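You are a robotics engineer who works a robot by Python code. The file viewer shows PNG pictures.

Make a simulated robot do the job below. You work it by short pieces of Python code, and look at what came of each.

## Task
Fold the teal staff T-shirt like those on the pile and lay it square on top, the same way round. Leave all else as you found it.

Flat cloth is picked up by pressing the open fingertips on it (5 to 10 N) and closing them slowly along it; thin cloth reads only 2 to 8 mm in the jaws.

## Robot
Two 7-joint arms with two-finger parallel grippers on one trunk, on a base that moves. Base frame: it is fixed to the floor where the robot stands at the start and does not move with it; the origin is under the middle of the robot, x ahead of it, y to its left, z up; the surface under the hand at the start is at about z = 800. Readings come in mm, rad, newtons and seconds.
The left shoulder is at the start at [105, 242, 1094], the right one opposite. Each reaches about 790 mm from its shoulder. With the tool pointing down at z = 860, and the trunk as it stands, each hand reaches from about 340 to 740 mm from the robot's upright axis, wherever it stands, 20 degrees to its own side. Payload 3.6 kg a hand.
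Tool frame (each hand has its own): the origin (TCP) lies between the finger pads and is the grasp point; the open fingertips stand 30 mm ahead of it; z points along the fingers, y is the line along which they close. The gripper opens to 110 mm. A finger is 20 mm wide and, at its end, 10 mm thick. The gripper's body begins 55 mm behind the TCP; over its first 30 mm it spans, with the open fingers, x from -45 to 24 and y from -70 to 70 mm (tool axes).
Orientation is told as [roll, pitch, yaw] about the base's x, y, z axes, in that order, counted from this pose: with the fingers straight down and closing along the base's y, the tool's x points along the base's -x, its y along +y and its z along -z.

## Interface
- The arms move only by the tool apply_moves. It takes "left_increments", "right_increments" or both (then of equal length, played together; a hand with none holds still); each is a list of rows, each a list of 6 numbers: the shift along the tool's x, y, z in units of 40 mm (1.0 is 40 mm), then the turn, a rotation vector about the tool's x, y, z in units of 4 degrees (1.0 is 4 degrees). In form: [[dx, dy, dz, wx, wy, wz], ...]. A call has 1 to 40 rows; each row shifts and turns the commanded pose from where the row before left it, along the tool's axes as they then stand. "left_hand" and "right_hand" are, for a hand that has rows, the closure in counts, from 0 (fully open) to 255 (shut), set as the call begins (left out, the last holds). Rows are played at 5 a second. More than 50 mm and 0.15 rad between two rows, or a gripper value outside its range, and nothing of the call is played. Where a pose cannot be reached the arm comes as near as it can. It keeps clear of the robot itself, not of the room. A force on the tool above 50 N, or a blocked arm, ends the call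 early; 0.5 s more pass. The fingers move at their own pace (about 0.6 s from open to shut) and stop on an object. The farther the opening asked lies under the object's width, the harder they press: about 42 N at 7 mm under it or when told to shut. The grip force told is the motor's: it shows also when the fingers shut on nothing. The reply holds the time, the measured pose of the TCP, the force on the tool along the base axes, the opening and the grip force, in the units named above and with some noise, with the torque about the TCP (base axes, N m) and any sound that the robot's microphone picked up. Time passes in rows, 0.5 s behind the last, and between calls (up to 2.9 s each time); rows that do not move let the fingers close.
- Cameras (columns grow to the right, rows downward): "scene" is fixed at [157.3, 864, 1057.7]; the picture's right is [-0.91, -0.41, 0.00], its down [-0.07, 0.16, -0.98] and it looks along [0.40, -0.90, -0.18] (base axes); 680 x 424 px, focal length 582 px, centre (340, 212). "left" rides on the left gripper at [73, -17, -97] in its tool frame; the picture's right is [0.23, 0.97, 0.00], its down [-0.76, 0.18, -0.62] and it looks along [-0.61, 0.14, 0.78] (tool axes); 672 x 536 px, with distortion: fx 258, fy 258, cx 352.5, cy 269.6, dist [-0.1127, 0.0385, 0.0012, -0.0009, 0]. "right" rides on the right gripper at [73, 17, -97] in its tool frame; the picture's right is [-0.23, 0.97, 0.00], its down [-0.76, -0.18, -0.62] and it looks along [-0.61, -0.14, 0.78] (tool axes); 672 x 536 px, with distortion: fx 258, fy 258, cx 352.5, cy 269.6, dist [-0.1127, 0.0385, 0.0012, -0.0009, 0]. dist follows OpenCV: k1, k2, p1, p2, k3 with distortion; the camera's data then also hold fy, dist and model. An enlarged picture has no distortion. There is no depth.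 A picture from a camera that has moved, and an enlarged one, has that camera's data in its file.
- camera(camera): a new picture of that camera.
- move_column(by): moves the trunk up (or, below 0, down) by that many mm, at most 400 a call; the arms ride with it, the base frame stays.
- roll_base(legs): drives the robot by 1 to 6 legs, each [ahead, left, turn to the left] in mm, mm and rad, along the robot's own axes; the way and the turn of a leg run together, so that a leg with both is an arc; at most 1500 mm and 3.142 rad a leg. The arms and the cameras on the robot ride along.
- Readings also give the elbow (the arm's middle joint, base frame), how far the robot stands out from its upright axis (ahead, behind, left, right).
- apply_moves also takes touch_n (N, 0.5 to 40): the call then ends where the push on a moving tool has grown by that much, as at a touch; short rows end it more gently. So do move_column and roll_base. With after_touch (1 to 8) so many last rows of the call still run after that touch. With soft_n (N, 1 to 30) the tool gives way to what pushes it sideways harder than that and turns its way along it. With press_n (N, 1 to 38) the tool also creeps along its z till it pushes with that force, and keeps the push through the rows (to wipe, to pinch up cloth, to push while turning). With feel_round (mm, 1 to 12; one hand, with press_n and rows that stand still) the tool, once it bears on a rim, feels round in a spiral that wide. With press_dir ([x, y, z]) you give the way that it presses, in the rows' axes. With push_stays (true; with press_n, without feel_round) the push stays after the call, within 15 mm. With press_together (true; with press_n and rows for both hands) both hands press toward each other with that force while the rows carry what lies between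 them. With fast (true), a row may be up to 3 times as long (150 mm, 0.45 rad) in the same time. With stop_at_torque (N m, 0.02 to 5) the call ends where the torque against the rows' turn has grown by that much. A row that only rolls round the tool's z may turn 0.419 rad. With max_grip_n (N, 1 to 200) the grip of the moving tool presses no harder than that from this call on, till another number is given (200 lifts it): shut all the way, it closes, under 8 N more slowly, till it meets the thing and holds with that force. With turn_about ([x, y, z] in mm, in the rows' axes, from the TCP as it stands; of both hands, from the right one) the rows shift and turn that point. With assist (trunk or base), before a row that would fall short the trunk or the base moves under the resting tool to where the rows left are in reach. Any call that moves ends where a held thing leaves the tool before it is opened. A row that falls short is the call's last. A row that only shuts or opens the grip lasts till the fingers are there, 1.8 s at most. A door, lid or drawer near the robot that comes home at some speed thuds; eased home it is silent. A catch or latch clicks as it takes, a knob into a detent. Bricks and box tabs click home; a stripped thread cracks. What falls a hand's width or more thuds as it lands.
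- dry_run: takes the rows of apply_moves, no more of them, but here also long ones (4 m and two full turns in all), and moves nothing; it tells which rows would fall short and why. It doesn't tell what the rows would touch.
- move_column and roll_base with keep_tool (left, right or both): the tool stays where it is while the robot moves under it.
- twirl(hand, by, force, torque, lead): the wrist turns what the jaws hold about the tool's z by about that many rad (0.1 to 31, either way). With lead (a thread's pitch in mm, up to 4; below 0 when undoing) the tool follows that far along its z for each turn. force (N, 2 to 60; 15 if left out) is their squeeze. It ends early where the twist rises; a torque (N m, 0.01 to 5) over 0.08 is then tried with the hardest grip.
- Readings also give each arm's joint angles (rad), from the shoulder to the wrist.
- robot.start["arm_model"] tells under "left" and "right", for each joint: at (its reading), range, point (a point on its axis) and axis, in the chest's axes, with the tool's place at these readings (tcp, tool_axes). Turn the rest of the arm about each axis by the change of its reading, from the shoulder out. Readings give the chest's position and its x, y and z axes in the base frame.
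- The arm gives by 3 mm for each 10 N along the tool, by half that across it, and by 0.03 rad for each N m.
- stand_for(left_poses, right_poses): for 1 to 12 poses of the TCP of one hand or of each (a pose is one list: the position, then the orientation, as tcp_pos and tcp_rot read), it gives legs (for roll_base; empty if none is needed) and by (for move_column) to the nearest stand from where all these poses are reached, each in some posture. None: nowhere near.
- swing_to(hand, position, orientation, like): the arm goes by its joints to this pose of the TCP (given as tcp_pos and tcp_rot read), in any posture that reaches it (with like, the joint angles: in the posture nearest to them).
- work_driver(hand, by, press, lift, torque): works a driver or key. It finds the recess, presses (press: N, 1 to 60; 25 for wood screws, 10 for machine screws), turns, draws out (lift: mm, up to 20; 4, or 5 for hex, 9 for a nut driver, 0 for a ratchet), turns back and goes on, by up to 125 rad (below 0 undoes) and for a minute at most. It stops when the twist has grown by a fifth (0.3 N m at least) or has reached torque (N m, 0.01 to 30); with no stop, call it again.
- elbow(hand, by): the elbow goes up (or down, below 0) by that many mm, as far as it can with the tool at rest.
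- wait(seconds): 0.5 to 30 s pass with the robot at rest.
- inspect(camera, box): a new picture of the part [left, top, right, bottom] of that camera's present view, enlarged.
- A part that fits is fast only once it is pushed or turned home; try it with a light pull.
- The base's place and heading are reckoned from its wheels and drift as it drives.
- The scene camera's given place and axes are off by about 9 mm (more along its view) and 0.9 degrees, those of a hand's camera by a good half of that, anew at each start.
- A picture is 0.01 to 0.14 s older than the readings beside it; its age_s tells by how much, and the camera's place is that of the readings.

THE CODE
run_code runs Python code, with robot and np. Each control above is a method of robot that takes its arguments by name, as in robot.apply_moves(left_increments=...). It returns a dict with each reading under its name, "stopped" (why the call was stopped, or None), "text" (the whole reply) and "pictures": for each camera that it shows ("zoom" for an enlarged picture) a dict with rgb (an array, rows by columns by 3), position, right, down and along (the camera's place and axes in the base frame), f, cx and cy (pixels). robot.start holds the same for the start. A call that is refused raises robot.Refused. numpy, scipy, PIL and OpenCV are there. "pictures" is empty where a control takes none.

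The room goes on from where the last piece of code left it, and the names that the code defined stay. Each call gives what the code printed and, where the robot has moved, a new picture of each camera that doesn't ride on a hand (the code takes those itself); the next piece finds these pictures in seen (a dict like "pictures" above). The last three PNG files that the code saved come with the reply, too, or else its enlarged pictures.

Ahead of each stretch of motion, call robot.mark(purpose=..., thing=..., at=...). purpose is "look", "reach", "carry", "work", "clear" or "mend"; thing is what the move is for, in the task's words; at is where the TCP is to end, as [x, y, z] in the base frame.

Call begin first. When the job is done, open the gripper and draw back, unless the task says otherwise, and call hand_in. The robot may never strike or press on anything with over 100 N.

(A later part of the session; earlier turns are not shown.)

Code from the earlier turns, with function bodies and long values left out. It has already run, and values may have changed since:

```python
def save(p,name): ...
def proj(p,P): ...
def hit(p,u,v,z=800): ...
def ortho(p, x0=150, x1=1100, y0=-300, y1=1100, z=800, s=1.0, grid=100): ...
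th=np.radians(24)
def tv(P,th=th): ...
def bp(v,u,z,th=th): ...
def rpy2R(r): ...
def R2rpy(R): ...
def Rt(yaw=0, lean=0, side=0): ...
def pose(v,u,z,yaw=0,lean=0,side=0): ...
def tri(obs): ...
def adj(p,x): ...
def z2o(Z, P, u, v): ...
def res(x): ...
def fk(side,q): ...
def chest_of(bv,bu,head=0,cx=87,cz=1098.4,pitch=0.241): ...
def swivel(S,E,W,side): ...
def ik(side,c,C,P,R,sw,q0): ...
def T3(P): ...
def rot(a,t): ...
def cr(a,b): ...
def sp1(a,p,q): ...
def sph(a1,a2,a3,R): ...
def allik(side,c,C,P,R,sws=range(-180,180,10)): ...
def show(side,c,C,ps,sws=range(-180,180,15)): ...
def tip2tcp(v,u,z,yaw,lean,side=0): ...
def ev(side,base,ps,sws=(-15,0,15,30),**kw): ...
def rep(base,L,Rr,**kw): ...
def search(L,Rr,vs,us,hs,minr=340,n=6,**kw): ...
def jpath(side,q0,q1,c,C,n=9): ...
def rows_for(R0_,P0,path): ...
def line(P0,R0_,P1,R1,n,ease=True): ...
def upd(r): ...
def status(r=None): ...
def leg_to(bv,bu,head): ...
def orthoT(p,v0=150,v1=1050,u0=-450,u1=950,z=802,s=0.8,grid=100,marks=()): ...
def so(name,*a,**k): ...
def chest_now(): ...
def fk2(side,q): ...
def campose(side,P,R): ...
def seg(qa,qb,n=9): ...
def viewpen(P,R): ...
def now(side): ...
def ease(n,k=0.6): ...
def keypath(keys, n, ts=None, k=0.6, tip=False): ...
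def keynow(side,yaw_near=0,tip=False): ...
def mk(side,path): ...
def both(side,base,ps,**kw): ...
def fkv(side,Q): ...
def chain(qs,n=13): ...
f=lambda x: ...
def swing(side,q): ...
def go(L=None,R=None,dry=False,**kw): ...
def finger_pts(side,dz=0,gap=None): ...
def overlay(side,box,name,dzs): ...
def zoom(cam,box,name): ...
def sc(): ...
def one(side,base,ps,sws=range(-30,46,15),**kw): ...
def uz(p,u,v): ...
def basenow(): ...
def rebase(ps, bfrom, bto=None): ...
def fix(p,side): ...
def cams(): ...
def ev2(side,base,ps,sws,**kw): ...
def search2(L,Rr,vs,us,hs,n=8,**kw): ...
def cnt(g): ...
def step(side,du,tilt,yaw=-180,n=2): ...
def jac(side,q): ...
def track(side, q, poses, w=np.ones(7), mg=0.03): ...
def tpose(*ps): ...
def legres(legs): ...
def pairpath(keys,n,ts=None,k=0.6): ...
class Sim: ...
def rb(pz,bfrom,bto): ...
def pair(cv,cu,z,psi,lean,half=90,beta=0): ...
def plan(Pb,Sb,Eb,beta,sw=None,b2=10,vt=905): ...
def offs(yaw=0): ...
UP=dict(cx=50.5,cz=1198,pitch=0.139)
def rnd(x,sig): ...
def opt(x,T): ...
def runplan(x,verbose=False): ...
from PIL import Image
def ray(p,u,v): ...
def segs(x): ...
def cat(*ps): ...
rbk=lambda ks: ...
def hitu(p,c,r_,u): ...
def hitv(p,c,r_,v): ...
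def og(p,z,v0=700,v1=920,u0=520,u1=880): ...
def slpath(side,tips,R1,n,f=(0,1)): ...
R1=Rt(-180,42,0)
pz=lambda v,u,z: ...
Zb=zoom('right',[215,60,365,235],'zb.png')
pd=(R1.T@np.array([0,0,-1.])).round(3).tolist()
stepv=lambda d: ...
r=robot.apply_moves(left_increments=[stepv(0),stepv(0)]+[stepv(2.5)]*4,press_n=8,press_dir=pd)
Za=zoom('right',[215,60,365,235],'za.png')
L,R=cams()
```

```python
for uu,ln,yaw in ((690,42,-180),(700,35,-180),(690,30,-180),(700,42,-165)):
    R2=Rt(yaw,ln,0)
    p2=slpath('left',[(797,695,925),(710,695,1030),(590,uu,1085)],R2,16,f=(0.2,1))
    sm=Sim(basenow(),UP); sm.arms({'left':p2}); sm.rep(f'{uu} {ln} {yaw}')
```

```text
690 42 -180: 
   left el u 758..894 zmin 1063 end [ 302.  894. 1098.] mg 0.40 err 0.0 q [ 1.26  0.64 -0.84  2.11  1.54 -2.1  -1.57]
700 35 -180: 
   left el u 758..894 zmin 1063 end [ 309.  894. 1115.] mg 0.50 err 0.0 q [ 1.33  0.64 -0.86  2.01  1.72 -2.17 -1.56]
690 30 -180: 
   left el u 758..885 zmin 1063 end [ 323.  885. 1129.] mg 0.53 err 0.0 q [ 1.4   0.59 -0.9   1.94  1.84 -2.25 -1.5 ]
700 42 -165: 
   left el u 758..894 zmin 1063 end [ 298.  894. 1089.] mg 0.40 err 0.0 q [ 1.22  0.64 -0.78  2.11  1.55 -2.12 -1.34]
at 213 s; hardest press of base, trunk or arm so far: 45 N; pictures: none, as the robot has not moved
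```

```python
p2=slpath('left',[(800,695,930),(803,698,1085)],R1,11)
sm=Sim(basenow(),UP); sm.arms({'left':p2}); umax=max(l[1][1] for l in sm.log); sm.rep('lift')
if umax<805:
    robot.mark(purpose='clear',thing='teal staff T-shirt',at=list(map(float,pz(590,698,1085)[0])))
    r=go(p2,[now('right')]*len(p2),right_hand=0)
    if r is not None and r['stopped'] is None:
        Lup,Rup=cams(); b=basenow()
        r=robot.roll_base(legs=[leg_to(b[0]-215,b[1]-5,b[2])]); status(r)
        L,R=cams(); so('o.png',L,500,980,490,900,875,1.8,50)
```

```text
lift: 
   left el u 758..777 zmin 1063 end [ 394.  773. 1149.] mg 0.53 err 0.1 q [ 1.5   0.17 -0.84  0.97  1.16 -1.53 -2.34]
left max step mm 26 deg 0.0
right max step mm 0 deg 0.0
stopped: None
left joints allow a turn about the tool's z of: [0.698, -3.84]|right joints allow a turn about the tool's z of: [3.142, -3.665]|hardest press of base, trunk or arm so far: 45 N|stops so far: 1
t 215.4 base [ 86. 424.] 12.8 chest [ 136.  436. 1200.] pitch 7.9
left tcp [ 783.4  698.  1104.5] tip [ 803.5  697.9 1082.2] F [0.0, 0.6, 0.6] gap 110.0 grip 0.0 elbow [ 394.  777. 1150.] q [ 1.49  0.17 -0.84  0.97  1.16 -1.53 -2.34]
right tcp [ 506.7  573.1 1030.1] tip [ 527.1  578.6 1008.8] F [-0.1, -0.5, 0.0] gap 109.6 grip 0.0 elbow [ 467.  321. 1331.] q [ 2.2  -0.09 -2.06  1.99 -2.5   1.51  0.18]
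stopped: None
hardest press of base, trunk or arm so far: 45 N|stops so far: 1
t 217.6 base [-131.  416.] 13.2 chest [ -81.  431. 1200.] pitch 7.9
left tcp [ 565.7  697.6 1104.9] tip [ 585.7  697.7 1082.6] F [0.2, -0.8, -0.6] gap 110.0 grip 0.1 elbow [ 173.  770. 1146.] q [ 1.49  0.17 -0.84  0.97  1.15 -1.53 -2.34]
right tcp [ 290.9  568.4 1029.5] tip [ 311.3  574.1 1008.2] F [0.3, 0.0, 0.4] gap 109.6 grip 0.1 elbow [ 250.  313. 1329.] q [ 2.2  -0.09 -2.06  1.99 -2.5   1.51  0.18]
at 218 s; hardest press of base, trunk or arm so far: 45 N; pictures: scene, l.png, r.png, o.png
```

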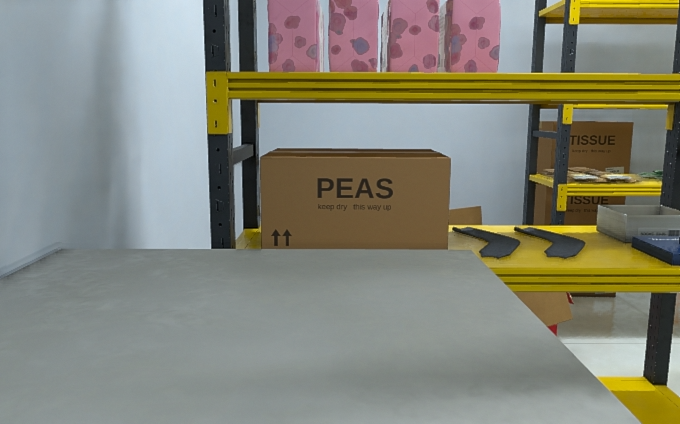

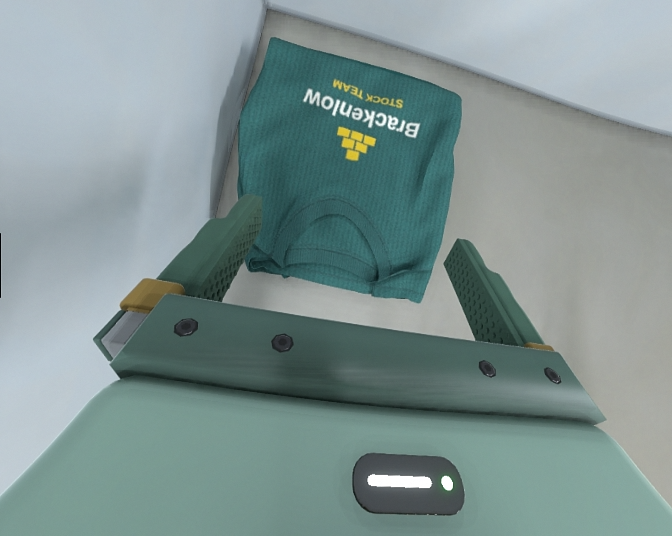

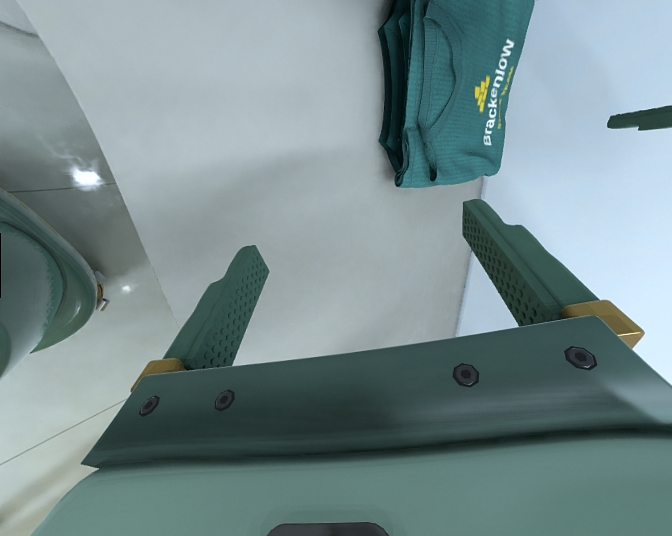

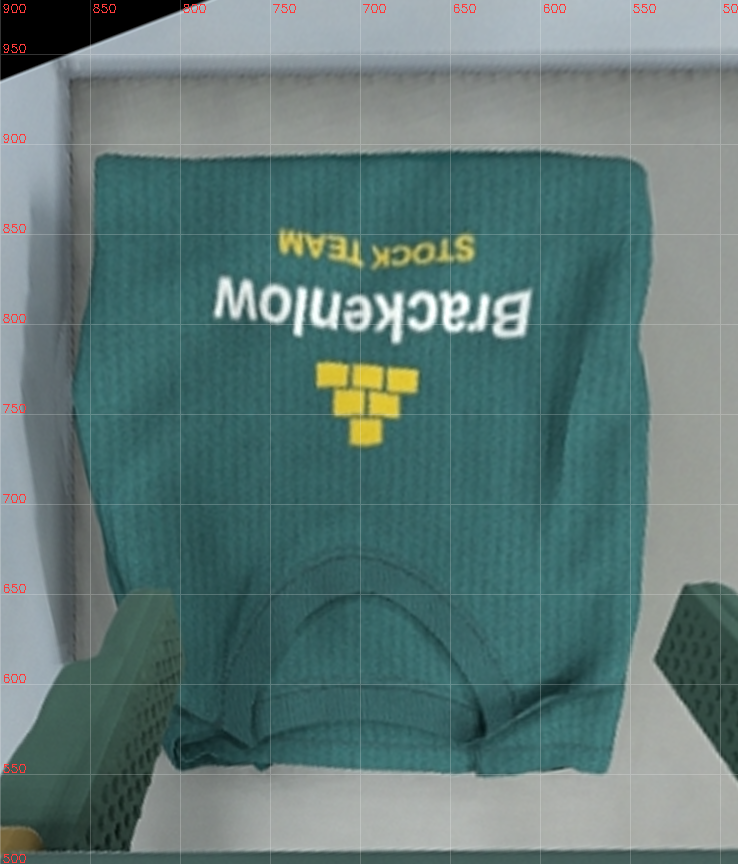

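```python
Za=zoom('left',[205,20,495,315],'za.png'); Zb=zoom('right',[350,0,560,200],'zb.png')
a=orthoT(Lup,700,980,490,900,875,1.6,50); Image.fromarray(a).save('o.png')
```

```text
at 218 s; hardest press of base, trunk or arm so far: 45 N; pictures: za.png, zb.png, o.png
```

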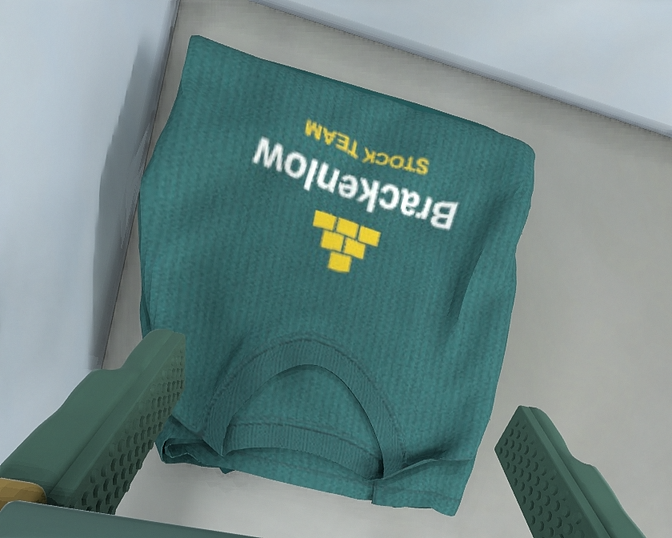

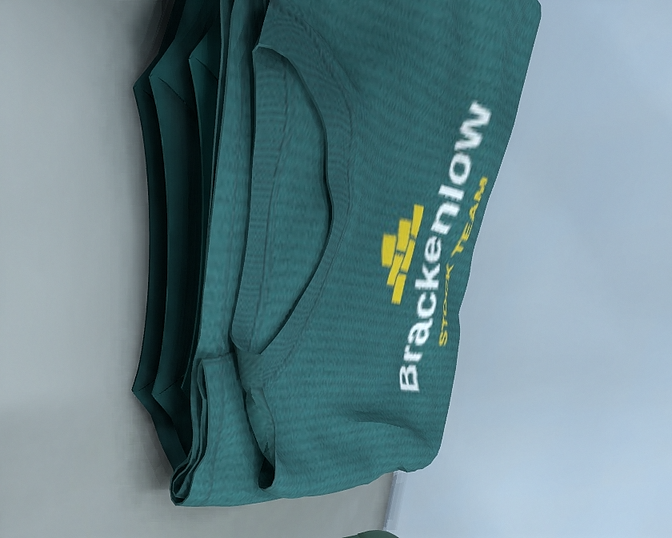

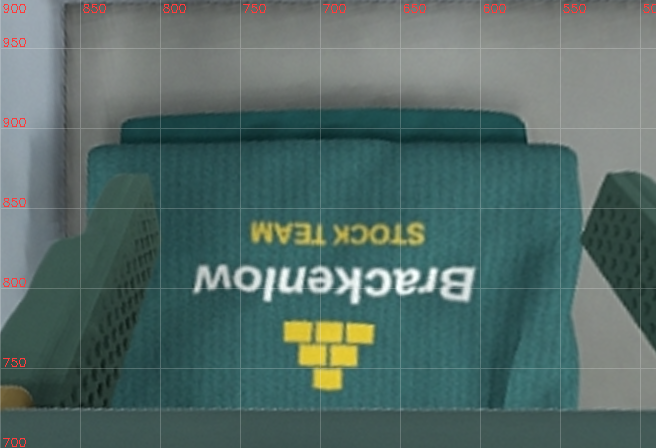

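Request:
hand_in()

```text
Handed in.
```

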